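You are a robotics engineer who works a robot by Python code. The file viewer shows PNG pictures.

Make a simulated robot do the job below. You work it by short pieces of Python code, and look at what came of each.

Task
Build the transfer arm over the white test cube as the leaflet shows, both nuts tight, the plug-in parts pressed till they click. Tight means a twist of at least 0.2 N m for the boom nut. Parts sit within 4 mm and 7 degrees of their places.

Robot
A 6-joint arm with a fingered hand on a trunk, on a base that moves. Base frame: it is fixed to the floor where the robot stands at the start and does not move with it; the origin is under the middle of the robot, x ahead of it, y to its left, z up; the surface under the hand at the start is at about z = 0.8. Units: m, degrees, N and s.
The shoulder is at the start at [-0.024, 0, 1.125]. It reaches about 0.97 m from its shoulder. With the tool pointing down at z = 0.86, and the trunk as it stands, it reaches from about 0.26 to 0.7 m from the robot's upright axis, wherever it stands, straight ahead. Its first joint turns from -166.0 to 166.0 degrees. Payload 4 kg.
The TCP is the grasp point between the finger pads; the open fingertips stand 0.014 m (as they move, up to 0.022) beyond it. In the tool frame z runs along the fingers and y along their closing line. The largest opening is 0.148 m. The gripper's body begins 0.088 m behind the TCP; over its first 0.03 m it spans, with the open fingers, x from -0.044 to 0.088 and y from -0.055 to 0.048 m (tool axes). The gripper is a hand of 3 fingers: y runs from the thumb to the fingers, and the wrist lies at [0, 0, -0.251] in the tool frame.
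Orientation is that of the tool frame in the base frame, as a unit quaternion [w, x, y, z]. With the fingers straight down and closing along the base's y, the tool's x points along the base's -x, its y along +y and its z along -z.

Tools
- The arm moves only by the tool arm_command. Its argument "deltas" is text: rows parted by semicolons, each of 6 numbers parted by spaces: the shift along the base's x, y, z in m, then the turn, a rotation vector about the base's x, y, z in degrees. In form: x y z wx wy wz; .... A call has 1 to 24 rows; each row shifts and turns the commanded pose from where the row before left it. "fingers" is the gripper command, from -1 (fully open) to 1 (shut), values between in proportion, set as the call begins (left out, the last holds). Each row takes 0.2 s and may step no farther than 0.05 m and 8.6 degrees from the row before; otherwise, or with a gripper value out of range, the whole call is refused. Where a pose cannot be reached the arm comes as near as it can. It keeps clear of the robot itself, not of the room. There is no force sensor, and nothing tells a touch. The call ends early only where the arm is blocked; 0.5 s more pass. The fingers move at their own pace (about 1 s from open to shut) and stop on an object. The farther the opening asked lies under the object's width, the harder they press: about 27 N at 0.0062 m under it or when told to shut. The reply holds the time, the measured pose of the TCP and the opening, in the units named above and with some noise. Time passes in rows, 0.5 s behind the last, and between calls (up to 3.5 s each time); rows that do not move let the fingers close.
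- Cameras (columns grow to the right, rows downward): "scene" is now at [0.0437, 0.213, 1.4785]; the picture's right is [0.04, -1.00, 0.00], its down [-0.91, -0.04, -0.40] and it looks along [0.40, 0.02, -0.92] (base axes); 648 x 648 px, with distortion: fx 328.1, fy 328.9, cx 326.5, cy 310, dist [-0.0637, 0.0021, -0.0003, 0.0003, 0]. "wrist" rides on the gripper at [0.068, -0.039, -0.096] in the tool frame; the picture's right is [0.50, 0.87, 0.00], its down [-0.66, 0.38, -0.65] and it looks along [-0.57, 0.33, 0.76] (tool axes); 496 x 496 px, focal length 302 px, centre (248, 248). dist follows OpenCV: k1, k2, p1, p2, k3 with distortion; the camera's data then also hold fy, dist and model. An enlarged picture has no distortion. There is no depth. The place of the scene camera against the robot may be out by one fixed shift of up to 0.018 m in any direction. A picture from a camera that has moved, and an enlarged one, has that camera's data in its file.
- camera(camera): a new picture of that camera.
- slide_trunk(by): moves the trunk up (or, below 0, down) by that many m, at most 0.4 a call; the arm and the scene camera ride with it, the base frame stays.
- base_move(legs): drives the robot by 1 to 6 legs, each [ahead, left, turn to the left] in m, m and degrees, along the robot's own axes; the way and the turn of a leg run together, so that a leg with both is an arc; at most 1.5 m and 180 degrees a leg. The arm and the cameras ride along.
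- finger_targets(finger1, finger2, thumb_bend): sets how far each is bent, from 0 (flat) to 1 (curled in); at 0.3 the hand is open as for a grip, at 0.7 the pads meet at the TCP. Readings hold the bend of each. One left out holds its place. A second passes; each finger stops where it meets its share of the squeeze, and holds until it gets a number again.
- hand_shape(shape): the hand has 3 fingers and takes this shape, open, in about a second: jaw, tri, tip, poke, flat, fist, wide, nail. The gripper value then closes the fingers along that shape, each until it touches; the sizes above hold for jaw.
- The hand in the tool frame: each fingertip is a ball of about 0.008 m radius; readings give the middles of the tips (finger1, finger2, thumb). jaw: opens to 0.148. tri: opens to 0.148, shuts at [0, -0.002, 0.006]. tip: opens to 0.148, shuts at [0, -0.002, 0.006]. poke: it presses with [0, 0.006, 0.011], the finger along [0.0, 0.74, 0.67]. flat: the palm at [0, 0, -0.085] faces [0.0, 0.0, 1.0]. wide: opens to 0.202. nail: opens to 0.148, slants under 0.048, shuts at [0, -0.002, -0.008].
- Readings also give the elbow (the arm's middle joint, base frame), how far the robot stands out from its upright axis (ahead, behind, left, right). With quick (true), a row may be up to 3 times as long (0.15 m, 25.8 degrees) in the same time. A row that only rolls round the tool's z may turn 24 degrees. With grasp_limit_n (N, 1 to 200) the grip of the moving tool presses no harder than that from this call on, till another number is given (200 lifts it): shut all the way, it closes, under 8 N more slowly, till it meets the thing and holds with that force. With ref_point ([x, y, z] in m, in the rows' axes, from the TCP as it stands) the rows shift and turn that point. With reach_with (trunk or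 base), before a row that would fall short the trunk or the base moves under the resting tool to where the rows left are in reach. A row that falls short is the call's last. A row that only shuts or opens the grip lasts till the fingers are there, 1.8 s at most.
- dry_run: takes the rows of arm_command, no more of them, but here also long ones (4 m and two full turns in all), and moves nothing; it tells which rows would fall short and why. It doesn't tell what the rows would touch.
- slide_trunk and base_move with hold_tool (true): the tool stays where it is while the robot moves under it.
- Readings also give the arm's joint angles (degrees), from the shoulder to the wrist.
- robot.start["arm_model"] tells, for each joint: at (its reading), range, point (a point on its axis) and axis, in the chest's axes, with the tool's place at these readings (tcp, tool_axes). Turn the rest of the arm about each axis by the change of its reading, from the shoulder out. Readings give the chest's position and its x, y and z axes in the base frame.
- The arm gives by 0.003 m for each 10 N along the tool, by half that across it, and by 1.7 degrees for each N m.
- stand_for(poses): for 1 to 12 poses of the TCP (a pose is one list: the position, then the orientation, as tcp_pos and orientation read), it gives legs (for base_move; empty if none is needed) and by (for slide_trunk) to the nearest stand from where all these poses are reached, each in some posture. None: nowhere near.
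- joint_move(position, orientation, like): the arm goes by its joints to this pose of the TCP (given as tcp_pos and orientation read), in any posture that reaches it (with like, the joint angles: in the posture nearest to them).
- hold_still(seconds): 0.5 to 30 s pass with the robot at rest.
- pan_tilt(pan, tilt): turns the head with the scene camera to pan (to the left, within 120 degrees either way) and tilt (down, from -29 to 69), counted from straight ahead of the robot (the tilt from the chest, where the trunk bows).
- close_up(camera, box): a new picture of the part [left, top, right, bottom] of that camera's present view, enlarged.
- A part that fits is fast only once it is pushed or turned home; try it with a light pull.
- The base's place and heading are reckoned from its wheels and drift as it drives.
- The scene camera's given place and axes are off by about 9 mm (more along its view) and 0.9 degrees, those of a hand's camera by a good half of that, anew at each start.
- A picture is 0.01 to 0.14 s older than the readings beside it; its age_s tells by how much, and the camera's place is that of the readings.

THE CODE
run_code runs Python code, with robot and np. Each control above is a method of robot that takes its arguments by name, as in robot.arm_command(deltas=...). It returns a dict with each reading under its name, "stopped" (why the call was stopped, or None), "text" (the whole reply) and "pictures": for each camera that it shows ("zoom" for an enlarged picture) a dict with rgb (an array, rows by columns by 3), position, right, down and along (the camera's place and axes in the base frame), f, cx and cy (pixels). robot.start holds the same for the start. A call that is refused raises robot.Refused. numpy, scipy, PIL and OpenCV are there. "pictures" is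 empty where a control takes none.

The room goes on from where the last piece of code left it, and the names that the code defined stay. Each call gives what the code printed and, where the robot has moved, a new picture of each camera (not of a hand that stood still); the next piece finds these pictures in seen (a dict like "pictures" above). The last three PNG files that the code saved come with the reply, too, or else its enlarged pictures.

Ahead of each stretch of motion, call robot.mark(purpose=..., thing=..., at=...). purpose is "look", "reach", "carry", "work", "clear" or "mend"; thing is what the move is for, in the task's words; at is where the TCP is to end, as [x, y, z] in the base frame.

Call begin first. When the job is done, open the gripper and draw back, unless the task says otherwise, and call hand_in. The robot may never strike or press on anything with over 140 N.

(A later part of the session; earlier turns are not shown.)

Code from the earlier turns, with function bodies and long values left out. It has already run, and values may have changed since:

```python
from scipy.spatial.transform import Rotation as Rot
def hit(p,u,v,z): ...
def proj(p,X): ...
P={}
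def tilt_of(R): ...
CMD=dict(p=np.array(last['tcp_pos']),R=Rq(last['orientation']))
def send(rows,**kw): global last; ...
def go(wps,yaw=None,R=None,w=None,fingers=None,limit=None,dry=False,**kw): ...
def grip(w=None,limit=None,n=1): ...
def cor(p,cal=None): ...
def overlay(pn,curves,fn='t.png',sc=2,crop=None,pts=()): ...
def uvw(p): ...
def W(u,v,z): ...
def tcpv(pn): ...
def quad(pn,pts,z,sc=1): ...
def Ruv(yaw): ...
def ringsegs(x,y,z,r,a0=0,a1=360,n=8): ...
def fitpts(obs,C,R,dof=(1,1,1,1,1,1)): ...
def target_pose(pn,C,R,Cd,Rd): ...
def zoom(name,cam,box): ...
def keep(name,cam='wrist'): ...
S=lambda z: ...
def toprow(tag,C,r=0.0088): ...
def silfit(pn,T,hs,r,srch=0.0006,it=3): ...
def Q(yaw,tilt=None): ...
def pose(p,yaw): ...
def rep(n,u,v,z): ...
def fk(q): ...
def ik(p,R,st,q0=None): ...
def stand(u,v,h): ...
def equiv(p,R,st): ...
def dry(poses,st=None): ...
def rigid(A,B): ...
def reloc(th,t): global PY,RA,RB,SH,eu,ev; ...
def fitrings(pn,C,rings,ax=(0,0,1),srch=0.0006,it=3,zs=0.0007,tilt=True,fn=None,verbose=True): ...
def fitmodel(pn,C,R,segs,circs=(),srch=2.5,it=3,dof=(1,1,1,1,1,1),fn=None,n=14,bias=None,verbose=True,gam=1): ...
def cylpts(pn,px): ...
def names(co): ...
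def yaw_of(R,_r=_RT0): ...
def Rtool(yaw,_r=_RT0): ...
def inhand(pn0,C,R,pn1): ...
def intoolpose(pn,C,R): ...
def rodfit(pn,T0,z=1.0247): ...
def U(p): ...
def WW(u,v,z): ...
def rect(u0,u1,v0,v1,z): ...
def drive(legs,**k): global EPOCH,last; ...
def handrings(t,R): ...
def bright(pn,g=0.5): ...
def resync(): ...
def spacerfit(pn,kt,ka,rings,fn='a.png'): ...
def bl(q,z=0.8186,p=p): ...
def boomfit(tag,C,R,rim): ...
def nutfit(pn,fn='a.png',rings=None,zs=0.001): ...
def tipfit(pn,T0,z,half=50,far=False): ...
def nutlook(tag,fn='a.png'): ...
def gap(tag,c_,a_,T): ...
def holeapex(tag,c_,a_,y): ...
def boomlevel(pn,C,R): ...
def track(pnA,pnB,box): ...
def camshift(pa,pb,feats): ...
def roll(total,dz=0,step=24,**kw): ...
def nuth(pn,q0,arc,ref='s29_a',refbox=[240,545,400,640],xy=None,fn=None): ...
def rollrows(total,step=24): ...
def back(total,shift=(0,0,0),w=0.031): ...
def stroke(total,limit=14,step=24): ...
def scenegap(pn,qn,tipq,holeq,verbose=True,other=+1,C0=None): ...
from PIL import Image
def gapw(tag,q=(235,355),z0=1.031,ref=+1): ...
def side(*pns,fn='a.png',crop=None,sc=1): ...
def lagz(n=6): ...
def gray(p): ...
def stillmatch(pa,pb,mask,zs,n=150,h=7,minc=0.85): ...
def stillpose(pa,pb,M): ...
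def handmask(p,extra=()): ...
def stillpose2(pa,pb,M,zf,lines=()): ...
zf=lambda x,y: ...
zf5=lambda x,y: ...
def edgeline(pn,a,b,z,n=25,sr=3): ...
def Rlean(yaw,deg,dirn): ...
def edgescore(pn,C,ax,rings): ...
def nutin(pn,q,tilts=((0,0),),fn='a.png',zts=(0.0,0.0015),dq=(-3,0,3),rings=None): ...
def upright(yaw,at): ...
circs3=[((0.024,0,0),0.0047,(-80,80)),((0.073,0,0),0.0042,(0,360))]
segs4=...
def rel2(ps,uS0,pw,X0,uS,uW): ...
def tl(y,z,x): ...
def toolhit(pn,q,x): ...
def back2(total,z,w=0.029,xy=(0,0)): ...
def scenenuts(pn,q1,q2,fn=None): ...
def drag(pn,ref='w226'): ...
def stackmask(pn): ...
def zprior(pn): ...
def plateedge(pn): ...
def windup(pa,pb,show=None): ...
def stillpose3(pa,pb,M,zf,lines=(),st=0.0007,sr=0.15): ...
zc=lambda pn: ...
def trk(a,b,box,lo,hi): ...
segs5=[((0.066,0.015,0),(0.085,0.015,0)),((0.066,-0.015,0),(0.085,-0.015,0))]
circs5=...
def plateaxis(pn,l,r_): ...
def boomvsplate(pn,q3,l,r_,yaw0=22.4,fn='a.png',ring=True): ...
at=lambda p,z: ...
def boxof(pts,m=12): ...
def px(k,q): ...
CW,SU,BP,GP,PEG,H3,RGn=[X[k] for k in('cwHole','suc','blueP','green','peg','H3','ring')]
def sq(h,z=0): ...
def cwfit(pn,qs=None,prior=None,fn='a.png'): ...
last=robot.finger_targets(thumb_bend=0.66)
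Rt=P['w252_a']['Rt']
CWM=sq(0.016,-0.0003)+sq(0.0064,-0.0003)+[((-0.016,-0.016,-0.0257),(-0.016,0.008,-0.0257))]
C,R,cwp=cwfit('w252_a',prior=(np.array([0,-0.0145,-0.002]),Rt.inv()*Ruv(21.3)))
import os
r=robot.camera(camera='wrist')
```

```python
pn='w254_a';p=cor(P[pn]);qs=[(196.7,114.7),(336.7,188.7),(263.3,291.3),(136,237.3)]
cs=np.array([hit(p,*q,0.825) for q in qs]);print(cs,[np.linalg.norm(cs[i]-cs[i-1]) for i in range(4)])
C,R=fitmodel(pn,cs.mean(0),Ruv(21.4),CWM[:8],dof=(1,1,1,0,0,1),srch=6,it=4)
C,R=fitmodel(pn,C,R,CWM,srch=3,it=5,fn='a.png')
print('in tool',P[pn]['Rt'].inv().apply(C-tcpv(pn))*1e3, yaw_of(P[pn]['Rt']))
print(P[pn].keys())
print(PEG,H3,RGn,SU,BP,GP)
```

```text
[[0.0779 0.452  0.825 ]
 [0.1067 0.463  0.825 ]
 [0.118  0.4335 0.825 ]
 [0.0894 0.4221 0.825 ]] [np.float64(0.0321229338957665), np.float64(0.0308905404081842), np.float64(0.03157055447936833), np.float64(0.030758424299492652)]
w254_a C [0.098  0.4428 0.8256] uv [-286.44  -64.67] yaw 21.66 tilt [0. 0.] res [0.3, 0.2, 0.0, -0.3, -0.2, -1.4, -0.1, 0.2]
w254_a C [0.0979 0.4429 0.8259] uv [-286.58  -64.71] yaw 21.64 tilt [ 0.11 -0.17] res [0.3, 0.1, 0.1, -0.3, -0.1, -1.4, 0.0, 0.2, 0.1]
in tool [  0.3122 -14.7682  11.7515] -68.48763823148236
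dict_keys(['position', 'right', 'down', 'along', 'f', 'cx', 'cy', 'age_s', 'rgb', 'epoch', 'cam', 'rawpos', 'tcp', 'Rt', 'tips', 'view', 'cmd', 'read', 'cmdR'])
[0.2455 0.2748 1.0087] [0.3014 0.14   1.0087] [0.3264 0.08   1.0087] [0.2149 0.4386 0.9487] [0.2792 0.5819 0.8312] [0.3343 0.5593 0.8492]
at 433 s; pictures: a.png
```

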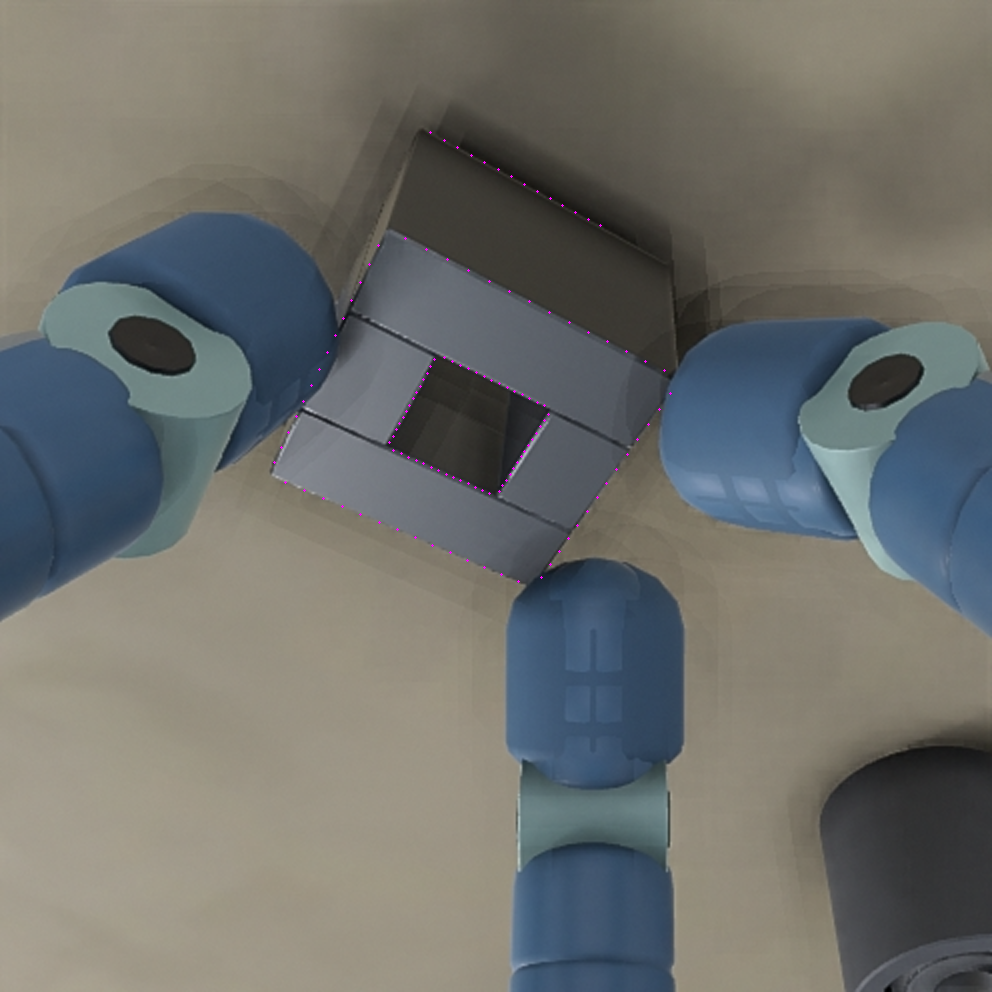

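```python
for n in [k for k in P if k.startswith(('w25','w249'))]: print(n,np.round(np.array(P[n]['tips'])*1e3,1).tolist(),P[n]['cmd'])
c=CMD['p'].copy();tg=at(c,c[2]-0.0135)
robot.mark(purpose='mend',thing='counterweight',at=tg.tolist())
last=robot.finger_targets(thumb_bend=0.55);print(last['fingertips'],last['bend'])
go([tg],vmax=0.008)
grip(limit=20)
zoom('w255_a','wrist',[100,100,340,340])
C,R,cwp=cwfit('w255_a',prior=(np.array([0.0003,-0.0155,-0.0018]),P['w254_a']['Rt'].inv()*R))
```

```text
w25a_s [[11.4, 6.1, 5.1], [-9.2, 4.9, 4.4], [-0.2, -7.6, 4.7]] [0.3361 0.1771 0.8452]
w25b_s [[11.4, 6.1, 5.1], [-9.2, 4.9, 4.4], [-0.2, -7.6, 4.7]] [0.3361 0.1771 0.8518]
w25c [[11.4, 6.1, 5.1], [-9.2, 4.9, 4.4], [-0.2, -7.6, 4.7]] [0.3361 0.1771 0.8518]
w25d [[20.3, 12.3, 5.9], [-20.0, 11.2, 5.2], [-0.3, -23.2, 6.1]] [0.3361 0.1771 0.8518]
w25d_s [[20.3, 12.3, 5.9], [-20.0, 11.2, 5.2], [-0.3, -23.2, 6.1]] [0.3361 0.1771 0.8518]
w249 [[22.1, 12.5, 8.1], [-23.3, 12.3, 8.2], [0.6, -15.3, 6.2]] [0.0832 0.4372 0.8248]
w249_a [[22.1, 12.5, 8.1], [-23.3, 12.3, 8.2], [0.6, -15.3, 6.2]] [0.0832 0.4372 0.8248]
w250_a [[16.7, 10.1, 7.2], [-18.5, 11.2, 7.2], [0.2, -22.4, 4.6]] [0.0832 0.4372 0.8488]
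w251_a [[14.9, 7.5, 5.5], [-15.6, 8.3, 6.4], [1.0, -41.7, 5.9]] [0.1114 0.4476 0.8248]
w252 [[14.9, 9.0, 6.1], [-15.0, 8.8, 5.7], [0.2, -37.7, 7.6]] [0.1114 0.4476 0.8248]
w252_a [[14.9, 9.0, 6.1], [-15.0, 8.8, 5.7], [0.2, -37.7, 7.6]] [0.1114 0.4476 0.8248]
w253_a [[14.9, 9.0, 6.1], [-15.0, 8.8, 5.7], [-0.2, -37.2, 9.8]] [0.1114 0.4476 0.8388]
w254_a [[14.9, 9.0, 6.1], [-15.0, 8.8, 5.7], [-0.2, -37.2, 9.8]] [0.1114 0.4476 0.8388]
[[0.0149, 0.009, 0.0061], [-0.015, 0.0088, 0.0057], [0.0001, -0.0361, 0.0054]] [0.65, 0.65, 0.55]
tcp [0.1122 0.4464 0.8223] err mm [ 0.8 -1.2 -3. ] yaw -68.56 tilt [0.06 0.09] roterr [ 0.09 -0.06 -0.08] w 0.0332 stopped None
tcp [0.1127 0.4473 0.8222] err mm [ 1.3 -0.3 -3.1] yaw -68.56 tilt [0. 0.] roterr [-0.   -0.   -0.08] w 0.0339 stopped None
tips [[0.0049, 0.0081, 0.002], [-0.0059, 0.0082, 0.0022], [0.0002, -0.0342, 0.0058]] bend [0.71, 0.71, 0.56]
w255_a C [0.0982 0.4424 0.8268] uv [-285.96  -64.63] yaw 20.65 tilt [-1.54 -1.34] res [0.3, -0.5, 0.5, 0.0, -1.3, -0.1, -0.1, -0.1, 0.2]
in tool [  0.13 -14.44  -2.61]
at 436 s; pictures: scene, wrist, a.png
```

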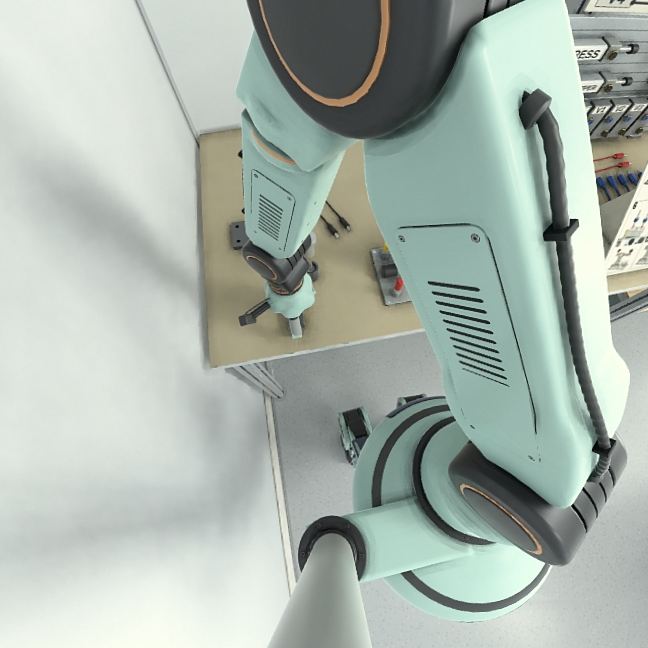

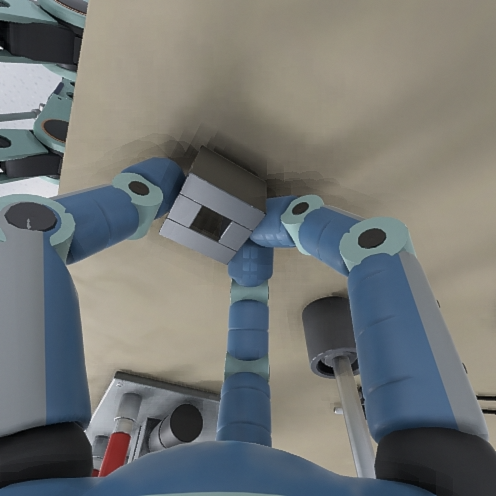

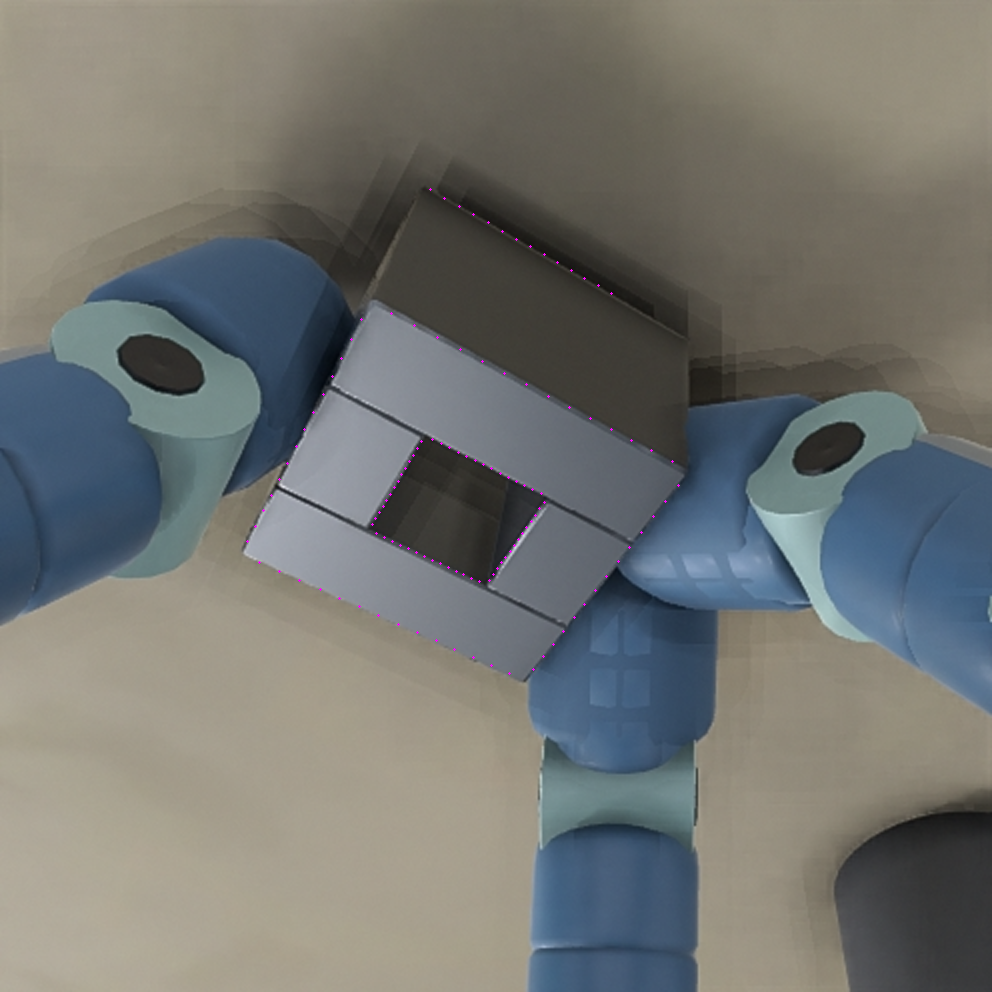

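```python
c=CMD['p'].copy()
robot.mark(purpose='carry',thing='counterweight',at=[float(PEG[0]+0.0134),float(PEG[1]+0.0055),1.033])
go([at(c,c[2]+0.025)],vmax=0.012,v0=0.005,acc=0.004,v1=0.008)
print(last['fingertips'],last['bend'])
zoom('w256_a','wrist',[100,100,340,340])
C,R,cwp=cwfit('w256_a',prior=cwp)
```

```text
tcp [0.1123 0.4477 0.8485] err mm [ 0.9  0.1 -1.8] yaw -68.40 tilt [0. 0.] roterr [-0.   -0.    0.08] w 0.034 stopped None
[[0.0049, 0.0081, 0.002], [-0.0059, 0.0082, 0.0022], [0.0002, -0.0342, 0.0058]] [0.71, 0.71, 0.56]
w256_a C [0.0988 0.4427 0.852 ] uv [-286.04  -63.94] yaw 20.40 tilt [-1.84 -0.65] res [0.4, -0.0, 0.4, -0.4, -1.1, -0.1, -0.2, 0.3, 0.1]
in tool [  0.09 -13.91  -2.52]
at 437 s; pictures: scene, wrist, a.png
```

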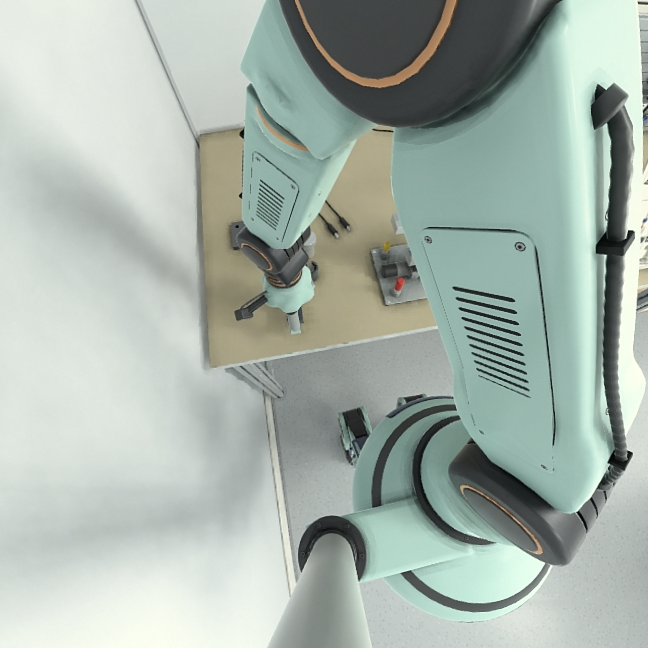

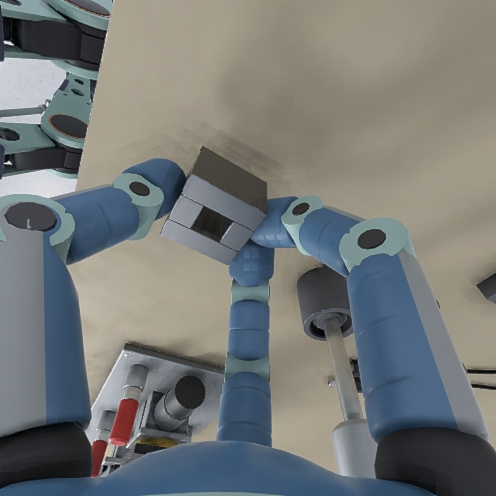

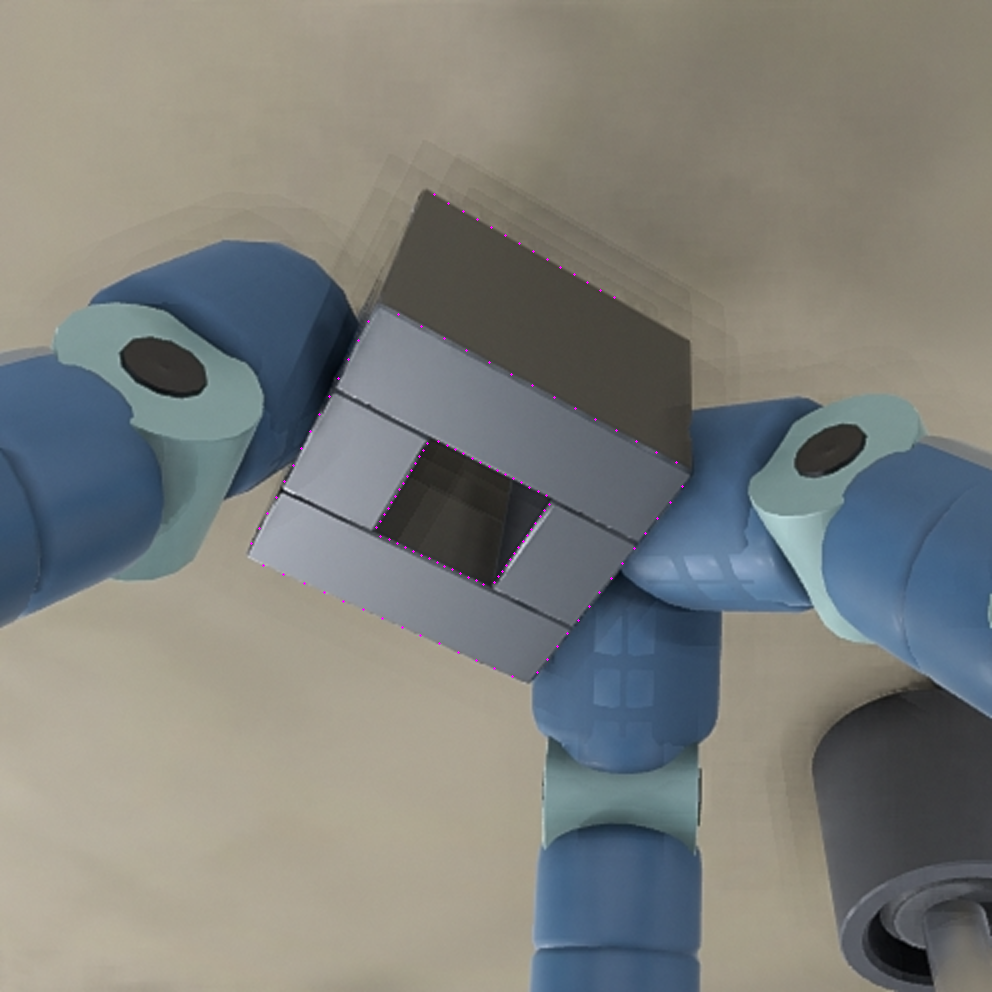

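```python
def cwpose(Ctop,yaw,cwp):
    R_=Ruv(yaw)*cwp[1].inv();return Ctop-R_.apply(cwp[0]),R_
T_,R_=cwpose(at(PEG,1.0207+0.026+0.052),22.5,cwp);print(T_,yaw_of(R_),tilt_of(R_))
c=CMD['p'].copy()
wps=[at(c,1.04),T_]
go(wps,R=R_,dry=True,rad=0.08)
print(segs4,circs3);print(segs5,circs5)
print(uvw(PEG),uvw(H3),uvw(RGn))
```

```text
[0.2582 0.2803 1.0958] -66.437792017013 [-1.722  -0.4926]
12 every row is in reach
[((0.018, 0.015, 0), (0.039, 0.015, 0)), ((0.018, -0.015, 0), (0.039, -0.015, 0)), ((0.061, 0.015, 0), (0.085, 0.015, 0)), ((0.061, -0.015, 0), (0.085, -0.015, 0))] [((0.024, 0, 0), 0.0047, (-80, 80)), ((0.073, 0, 0), 0.0042, (0, 360))]
[((0.066, 0.015, 0), (0.085, 0.015, 0)), ((0.066, -0.015, 0), (0.085, -0.015, 0))] [((0.073, 0, 0), 0.0042, (0, 360)), ((0.138, 0, -0.0012), 0.0165, (125, 235)), ((0.138, 0, 0), 0.024, (85, 110)), ((0.138, 0, 0), 0.024, (250, 275))]
[-0.073   0.0018  1.0087] [ 0.0729 -0.002   1.0087] [ 0.1379 -0.0035  1.0087]
at 437 s; pictures: scene, wrist
```

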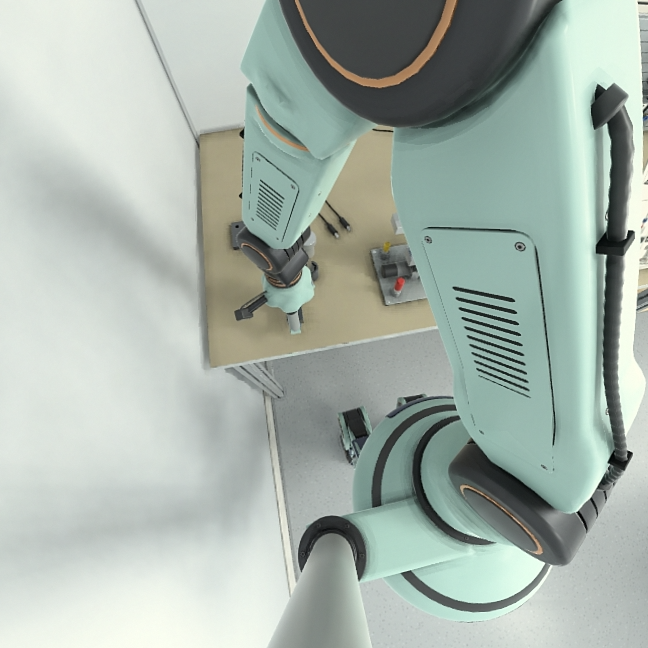

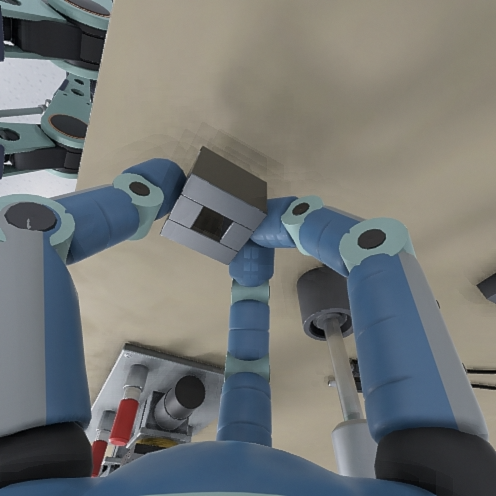

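```python
go([at(c,1.05),T_],R=R_,rad=0.08,vmax=0.04,acc=0.01,v0=0.012)
zoom('w257_a','wrist',[100,60,340,300])
C,R,cwp2=cwfit('w257_a',prior=cwp)
zoom('s60_a','scene',[int(v) for v in np.r_[proj(cor(keep('s60','scene')),PEG[None])[0]-60,proj(cor(P['s60']),PEG[None])[0]+60]])
side('s60_a',fn='b.png',sc=1.5)
```

```text
tcp [0.2582 0.2792 1.0927] err mm [-0.  -1.1 -3.1] yaw -66.49 tilt [-1.81 -0.46] roterr [ 0.03  0.09 -0.06] w 0.0337 stopped None
w257_a C [0.2456 0.2748 1.0975] uv [-72.95   1.85] yaw 22.42 tilt [-0.1   0.12] res [0.3, -0.1, 0.3, -0.3, -0.1, 0.2, -0.0, 0.4, 0.1]
in tool [  0.25 -13.77  -2.5 ]
at 440 s; pictures: scene, wrist, a.png, b.png
```

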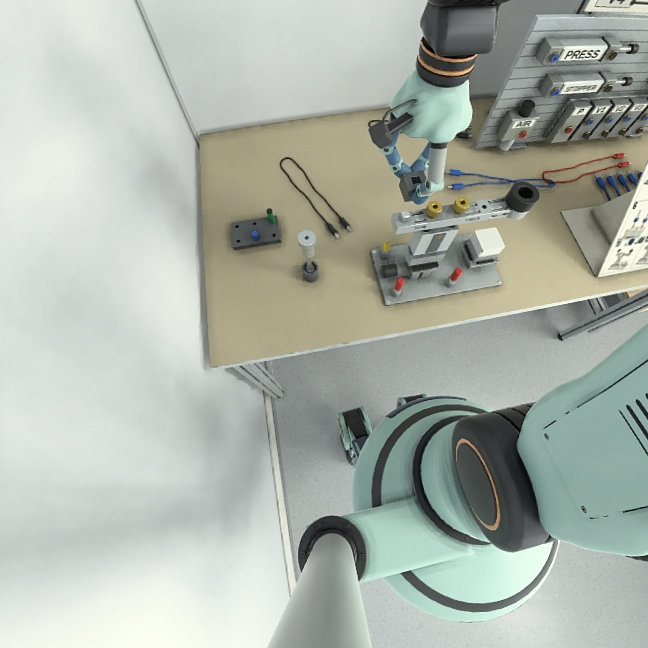

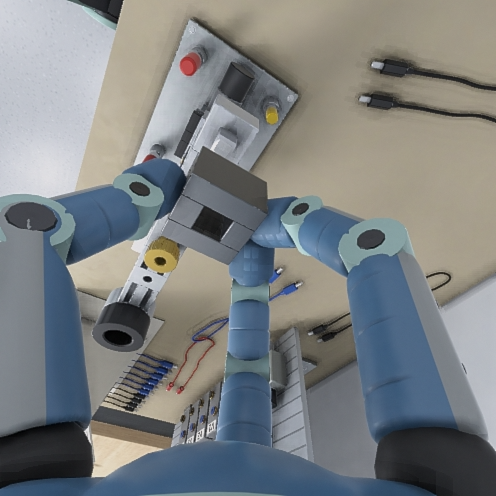

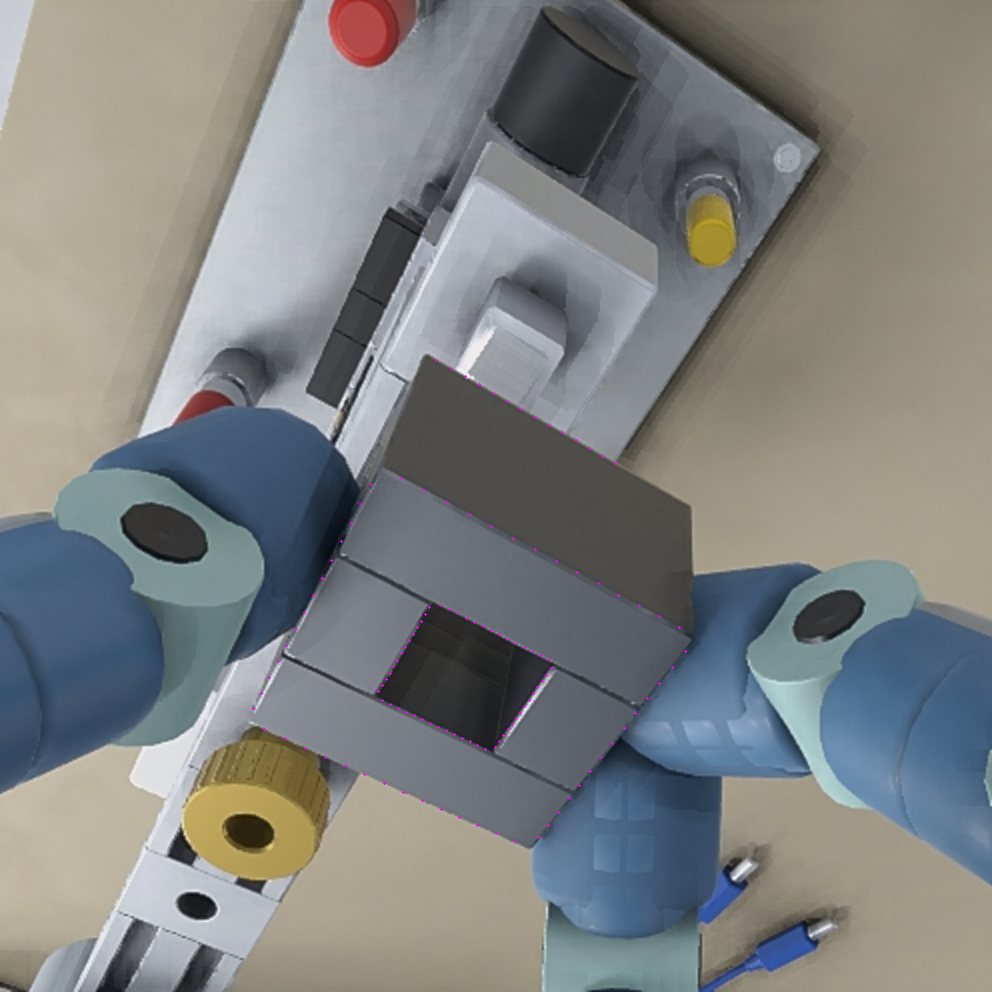

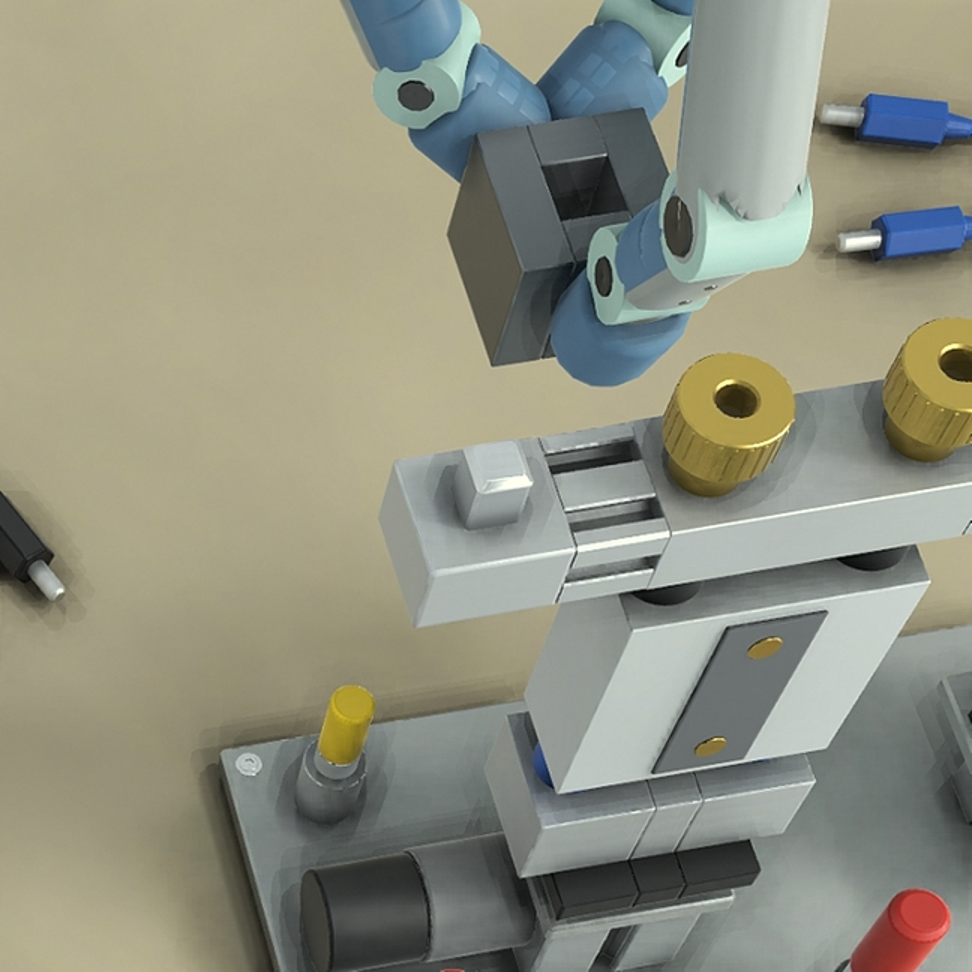

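```python
zoom('w257_b','wrist',[183,88,273,178])
pn='w257_b';p=cor(P[pn])
Rb=Ruv(22.5)
def S(h,z): return [np.array([[-h,-h,z],[h,-h,z],[h,h,z],[-h,h,z],[-h,-h,z]])]
def dense(poly,n=20): return np.vstack([np.linspace(poly[i],poly[i+1],n) for i in range(len(poly)-1)])
ms=[dense(S(0.015,0)[0]),dense(S(0.006,0)[0]),dense(S(0.006,0.0108)[0]),dense(S(0.0048,0.012)[0])]
overlay(pn,[PEG+Rb.apply(m) for m in ms],'a.png')
side(pn,fn='b.png',sc=2)
```

```text
at 440 s; pictures: a.png, b.png
```

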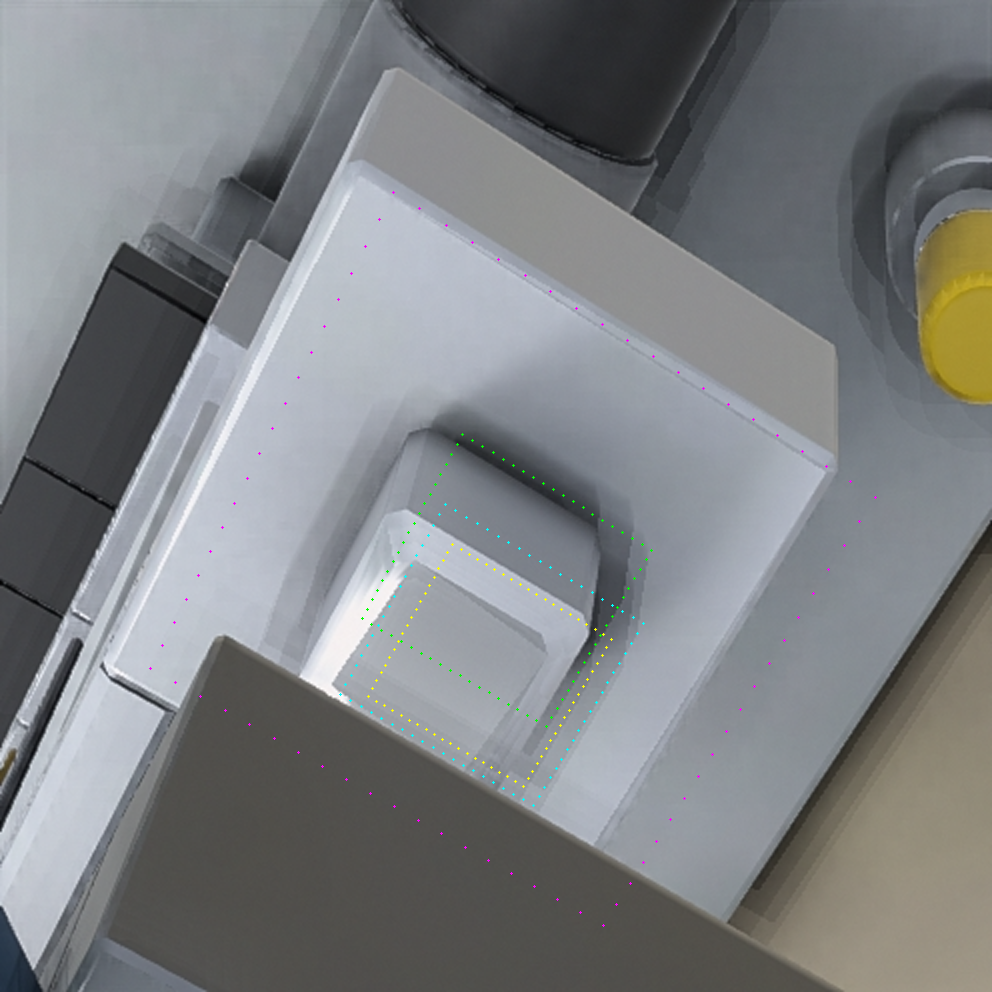

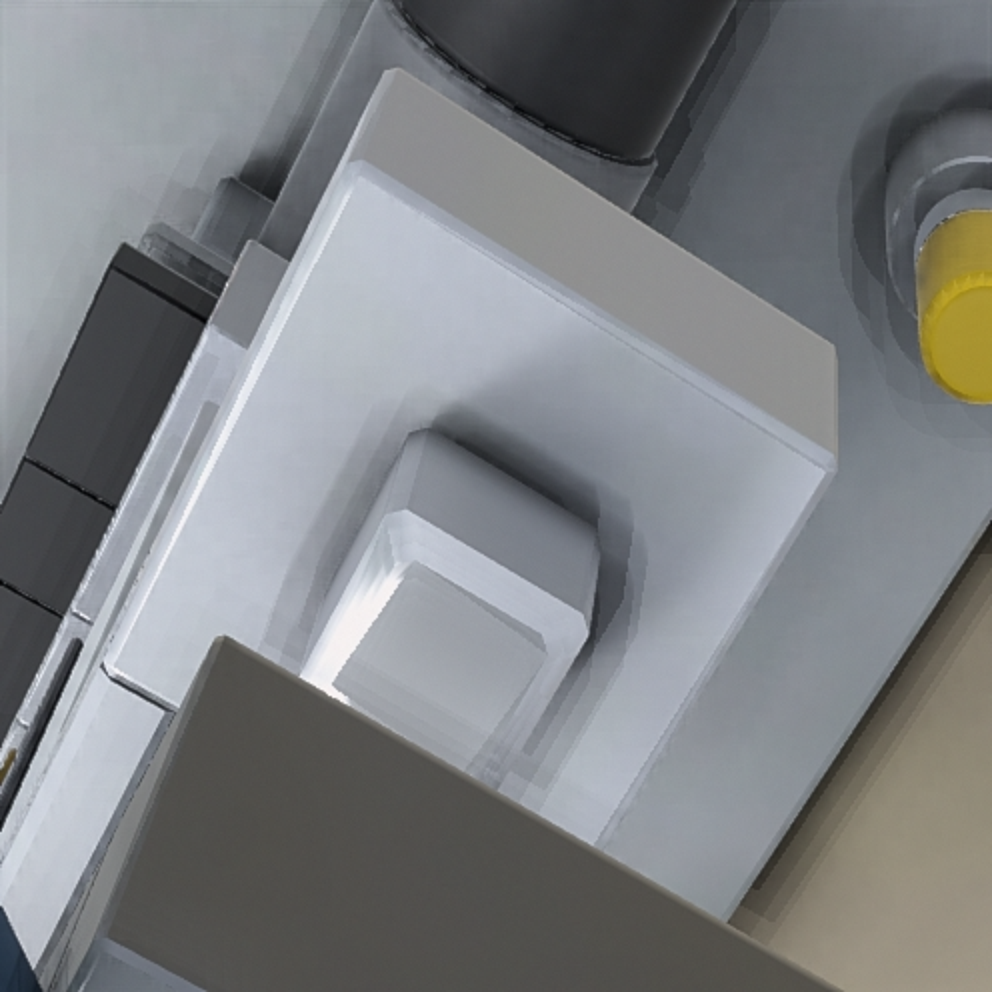

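```python
ev_=Rb.apply([0,1,0]);eu_=Rb.apply([1,0,0])
PM=[((-0.015,-0.0135,-0.0006),(-0.015,0.0135,-0.0006)),((-0.014,0.0147,-0.0003),(0.008,0.0147,-0.0003)),((-0.014,-0.0144,0),(0.014,-0.0144,0)),
    ((-0.006,-0.005,0),(-0.006,0.005,0)),((-0.006,-0.005,0.0103),(-0.006,0.005,0.0103)),((-0.015,-0.013,-0.02),(-0.015,0.013,-0.02))]
C1,R1=fitmodel('w257_b',PEG-0.0023*ev_,Rb,PM[:4],dof=(1,1,1,0,0,1),srch=7,it=6,fn='a.png')
C1b,R1b=fitmodel('w257_b',PEG-0.0023*ev_,Rb,PM[:4],dof=(1,1,0,0,0,1),srch=7,it=6)
FAR=[((0.137,0.0147,-0.0003),(0.158,0.0147,-0.0003)),((0.137,-0.0147,-0.0003),(0.158,-0.0147,-0.0003))]
C2,R2=fitmodel('w257_a',C1b,R1b,PM[:4]+FAR,[((0.146,0,0),0.0042,(0,360))],dof=(1,1,1,0,0,1),srch=4,it=6,fn='b.png')
print(C1-PEG,C1b-PEG,C2-PEG)
# head camera: both the weight and the boom's end
ps='s60_a';pS=cor(P[ps])
overlay(ps,[C2+R2.apply(dense(S(0.015,0)[0])),C2+R2.apply(dense(S(0.0043,0.012)[0])),C+R.apply(dense(S(0.016,0)[0])),C+R.apply(dense(S(0.016,-0.026)[0])),C+R.apply(dense(S(0.0063,0)[0]))],'c.png')
```

```text
w257_b C [0.2432 0.274  1.0073] uv [-73.18  -0.62] yaw 22.47 tilt [0. 0.] res [0.1, -0.1, -0.0, -0.0]
w257_b C [0.2431 0.274  1.0087] uv [-73.27  -0.72] yaw 22.93 tilt [0. 0.] res [-0.2, -0.8, 0.6, 1.3]
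w257_a C [0.2424 0.2745 1.0102] uv [-73.98  -1.12] yaw 22.79 tilt [0. 0.] res [-0.1, 0.4, -0.7, 0.0, 0.2, -0.3, -0.0]
[-0.0023 -0.0008 -0.0014] [-0.0024 -0.0008  0.    ] [-0.0031 -0.0003  0.0015]
at 440 s; pictures: a.png, b.png, c.png
```

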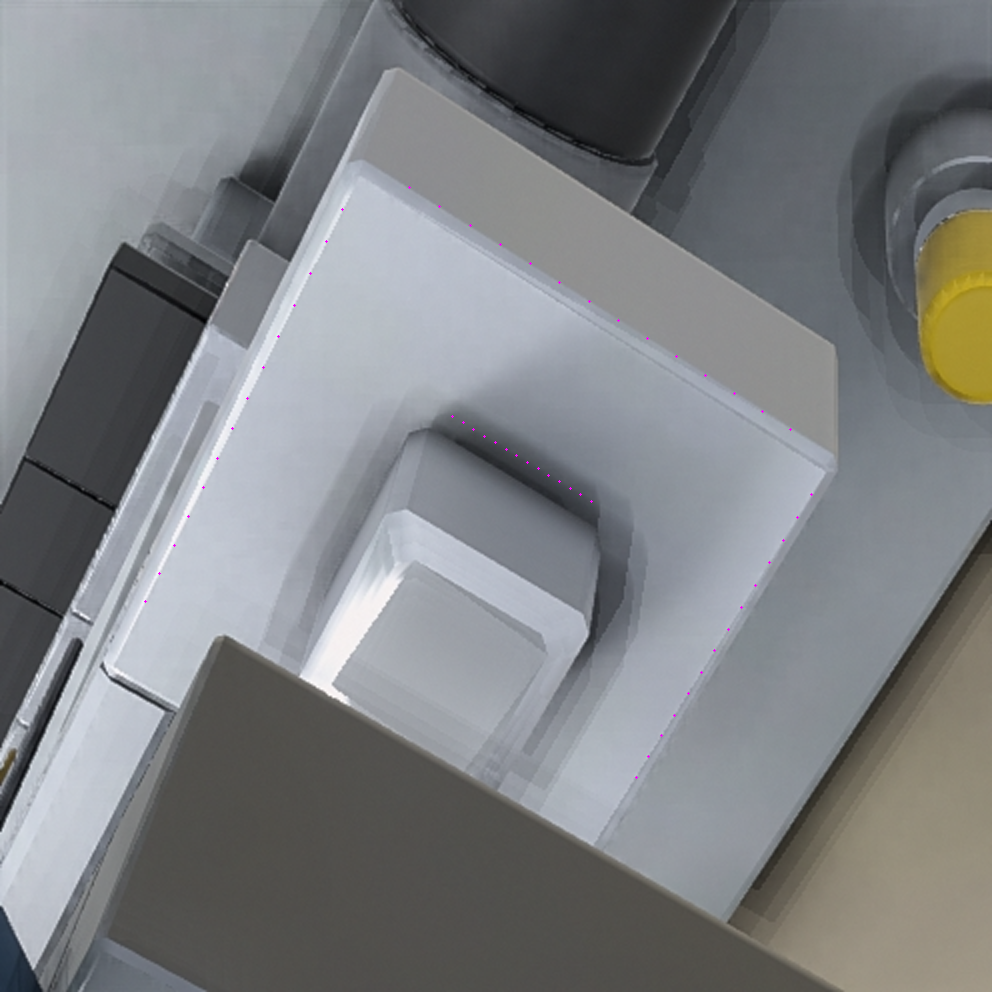

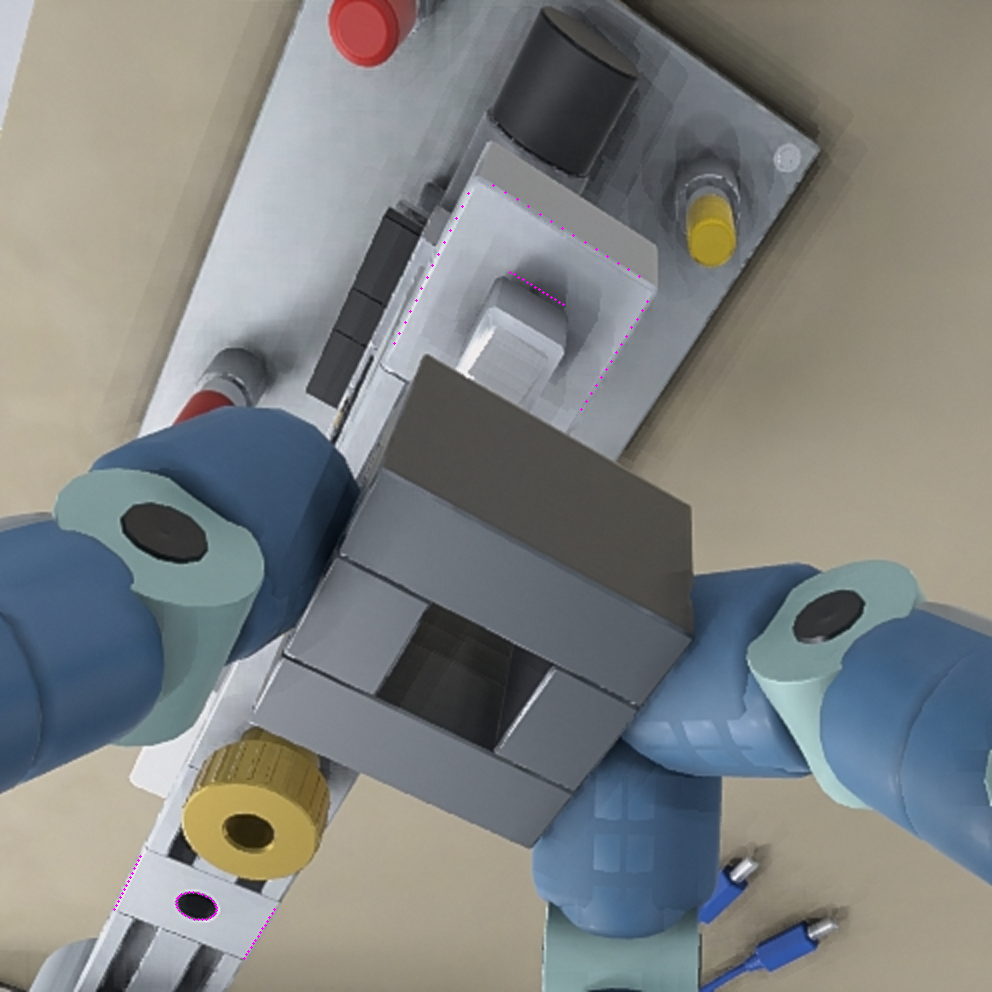

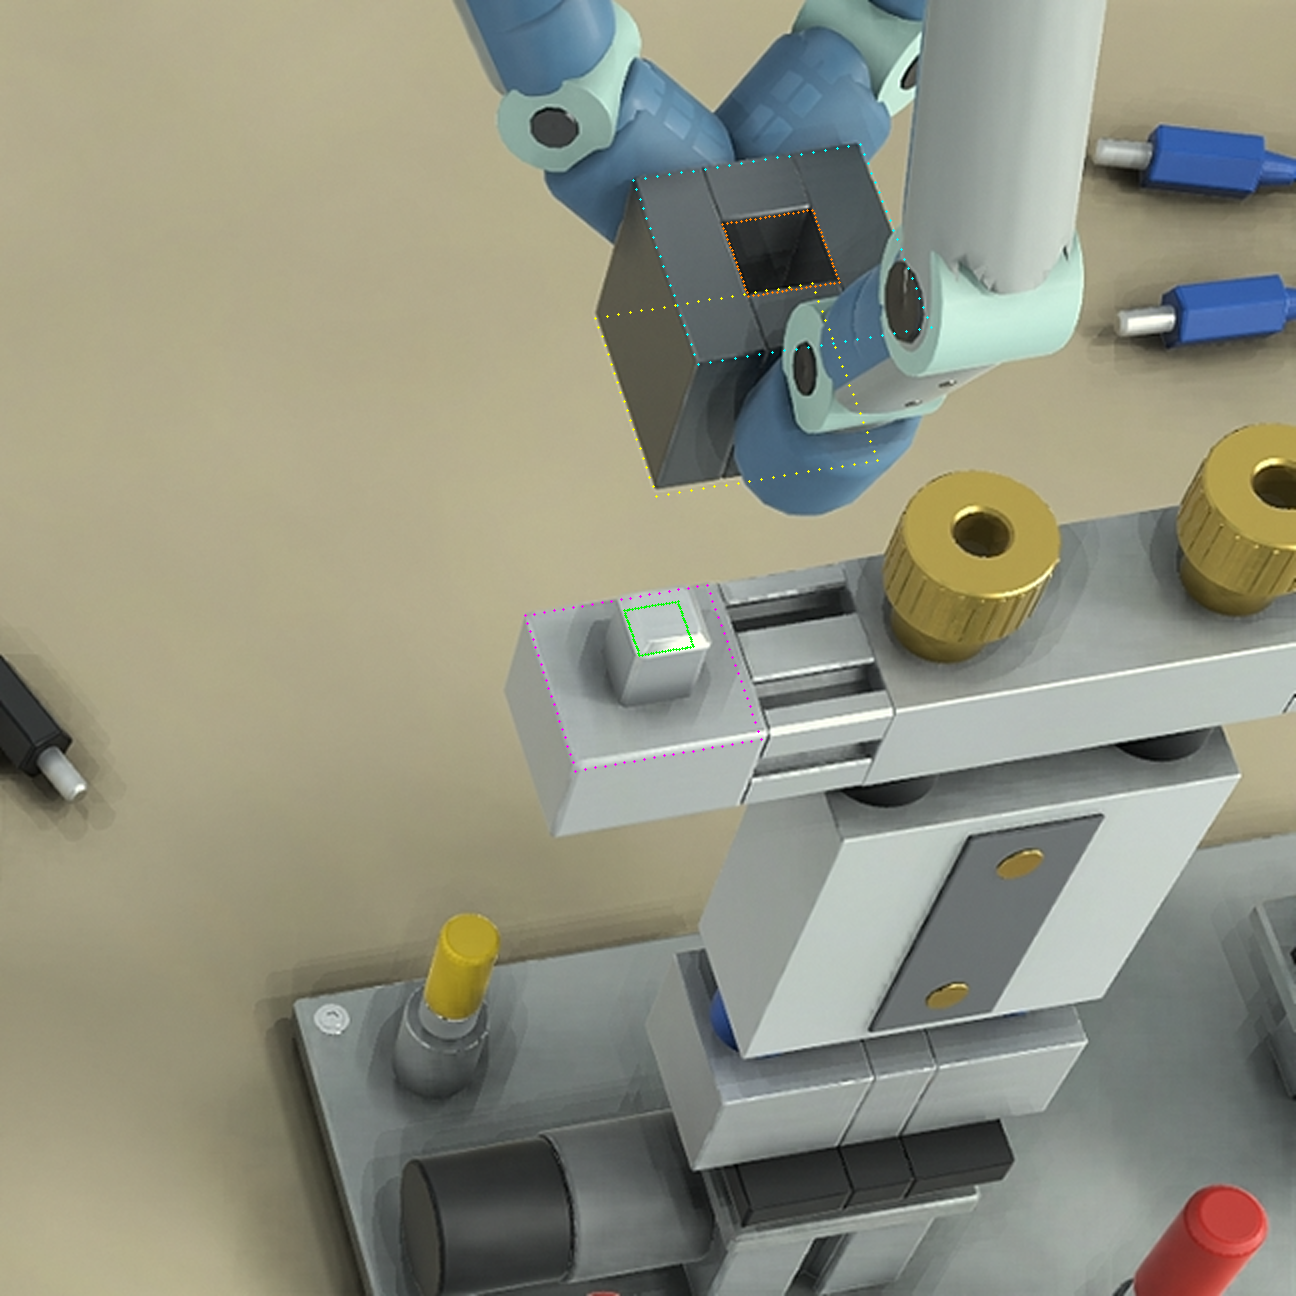

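```python
p=cor(P['w257_b'])
def uvp(q,z): return np.round(uvw(hit(p,q[0]/2,q[1]/2,z))[:2]*1e3,2)
for z0 in (1.0075,1.0087,1.010):
    print(z0,'base',uvp((432,430),z0),uvp((597,525),z0),'cham',uvp((405,510),z0+0.0102),uvp((585,615),z0+0.0102),'top',uvp((413,562),z0+0.012),uvp((548,643),z0+0.012),uvp((335,683),z0+0.012),
      'blk',uvp((357,160),z0-0.0006),uvp((836,455),z0-0.0006),uvp((105,668),z0-0.0003))
PM2=[((-0.016,-0.0135,-0.0006),(-0.016,0.0135,-0.0006)),((-0.014,0.015,-0.0006),(0.008,0.015,-0.0006)),((-0.014,-0.0144,0),(0.014,-0.0144,0))]
C3,R3=fitmodel('w257_a',C2+0.001*eu_,R2,PM2+[(np.array(a)-[0.0,0,0],np.array(b)) for a,b in FAR],[((0.146,0,0),0.0042,(0,360))],dof=(1,1,1,0,0,1),srch=2,it=5)
C3b,R3b=fitmodel('w257_b',C3,R3,PM2,dof=(1,1,0,0,0,0),srch=5,it=5)
print('weight',uvw(C)*1e3,'bottom',uvw(C+R.apply([0,0,-0.026]))*1e3)
```

```text
1.0075 base [-78.11  -5.42] [-78.11   4.89] cham [-77.17  -5.51] [-77.02   5.37] top [-75.59  -4.06] [-75.34   4.14] [-67.57  -4.8 ] blk [-88.33 -15.  ] [-87.95  14.56] [-56.41 -15.76]
1.0087 base [-78.52  -5.51] [-78.52   4.75] cham [-77.61  -5.59] [-77.46   5.21] top [-76.05  -4.16] [-75.8    3.98] [-68.08  -4.89] blk [-88.67 -15.02] [-88.3   14.35] [-56.96 -15.77]
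1.01 base [-78.96  -5.6 ] [-78.96   4.59] cham [-78.09  -5.69] [-77.94   5.04] top [-76.54  -4.26] [-76.3    3.82] [-68.63  -4.99] blk [-89.04 -15.05] [-88.67  14.12] [-57.55 -15.79]
w257_a C [0.2429 0.2733 1.0091] uv [-72.69  -1.16] yaw 22.85 tilt [0. 0.] res [-0.1, 0.2, -0.9, 0.3, -0.6, -0.1]
w257_b C [0.2429 0.2733 1.0091] uv [-72.71  -1.17] yaw 22.85 tilt [0. 0.] res [-0.0, 0.0, 0.1]
weight [ -72.9456    1.8486 1097.4998] bottom [ -72.8797    1.8676 1071.4999]
at 440 s; pictures: none, as the robot has not moved
```

```python
d=W(-0.0722,-0.00055,1.0247)-(C+R.apply([0,0,-0.026]));print(d)
Rn=Rot.from_euler('z',0.25,degrees=True)*CMD['R']
go([CMD['p']+d],R=Rn,vmax=0.02,v0=0.01,v1=0.004,acc=0.006)
zoom('w258_a','wrist',[130,80,330,280])
C,R,cwp2=cwfit('w258_a',prior=cwp2,fn='a.png')
q=proj(cor(keep('s61','scene')),C3[None]+[0,0,0.015])[0]
zoom('s61_a','scene',[int(v) for v in np.r_[q-40,q+40]])
side('s61_a',fn='b.png',sc=1.5)
```

```text
[-0.0019 -0.0016 -0.0468]
tcp [0.2578 0.279  1.046 ] err mm [ 1.5  0.3 -3. ] yaw -66.34 tilt [-1.81 -0.46] roterr [ 0.03  0.09 -0.15] w 0.0336 stopped None
w258_a C [0.244  0.2736 1.0509] uv [-72.53  -0.07] yaw 22.70 tilt [-0.45 -0.09] res [0.4, -0.2, 1.1, -0.2, 0.1, 0.1, 0.2, 0.6, 0.2]
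in tool [  0.47 -13.78  -2.79]
at 441 s; pictures: scene, wrist, a.png, b.png
```

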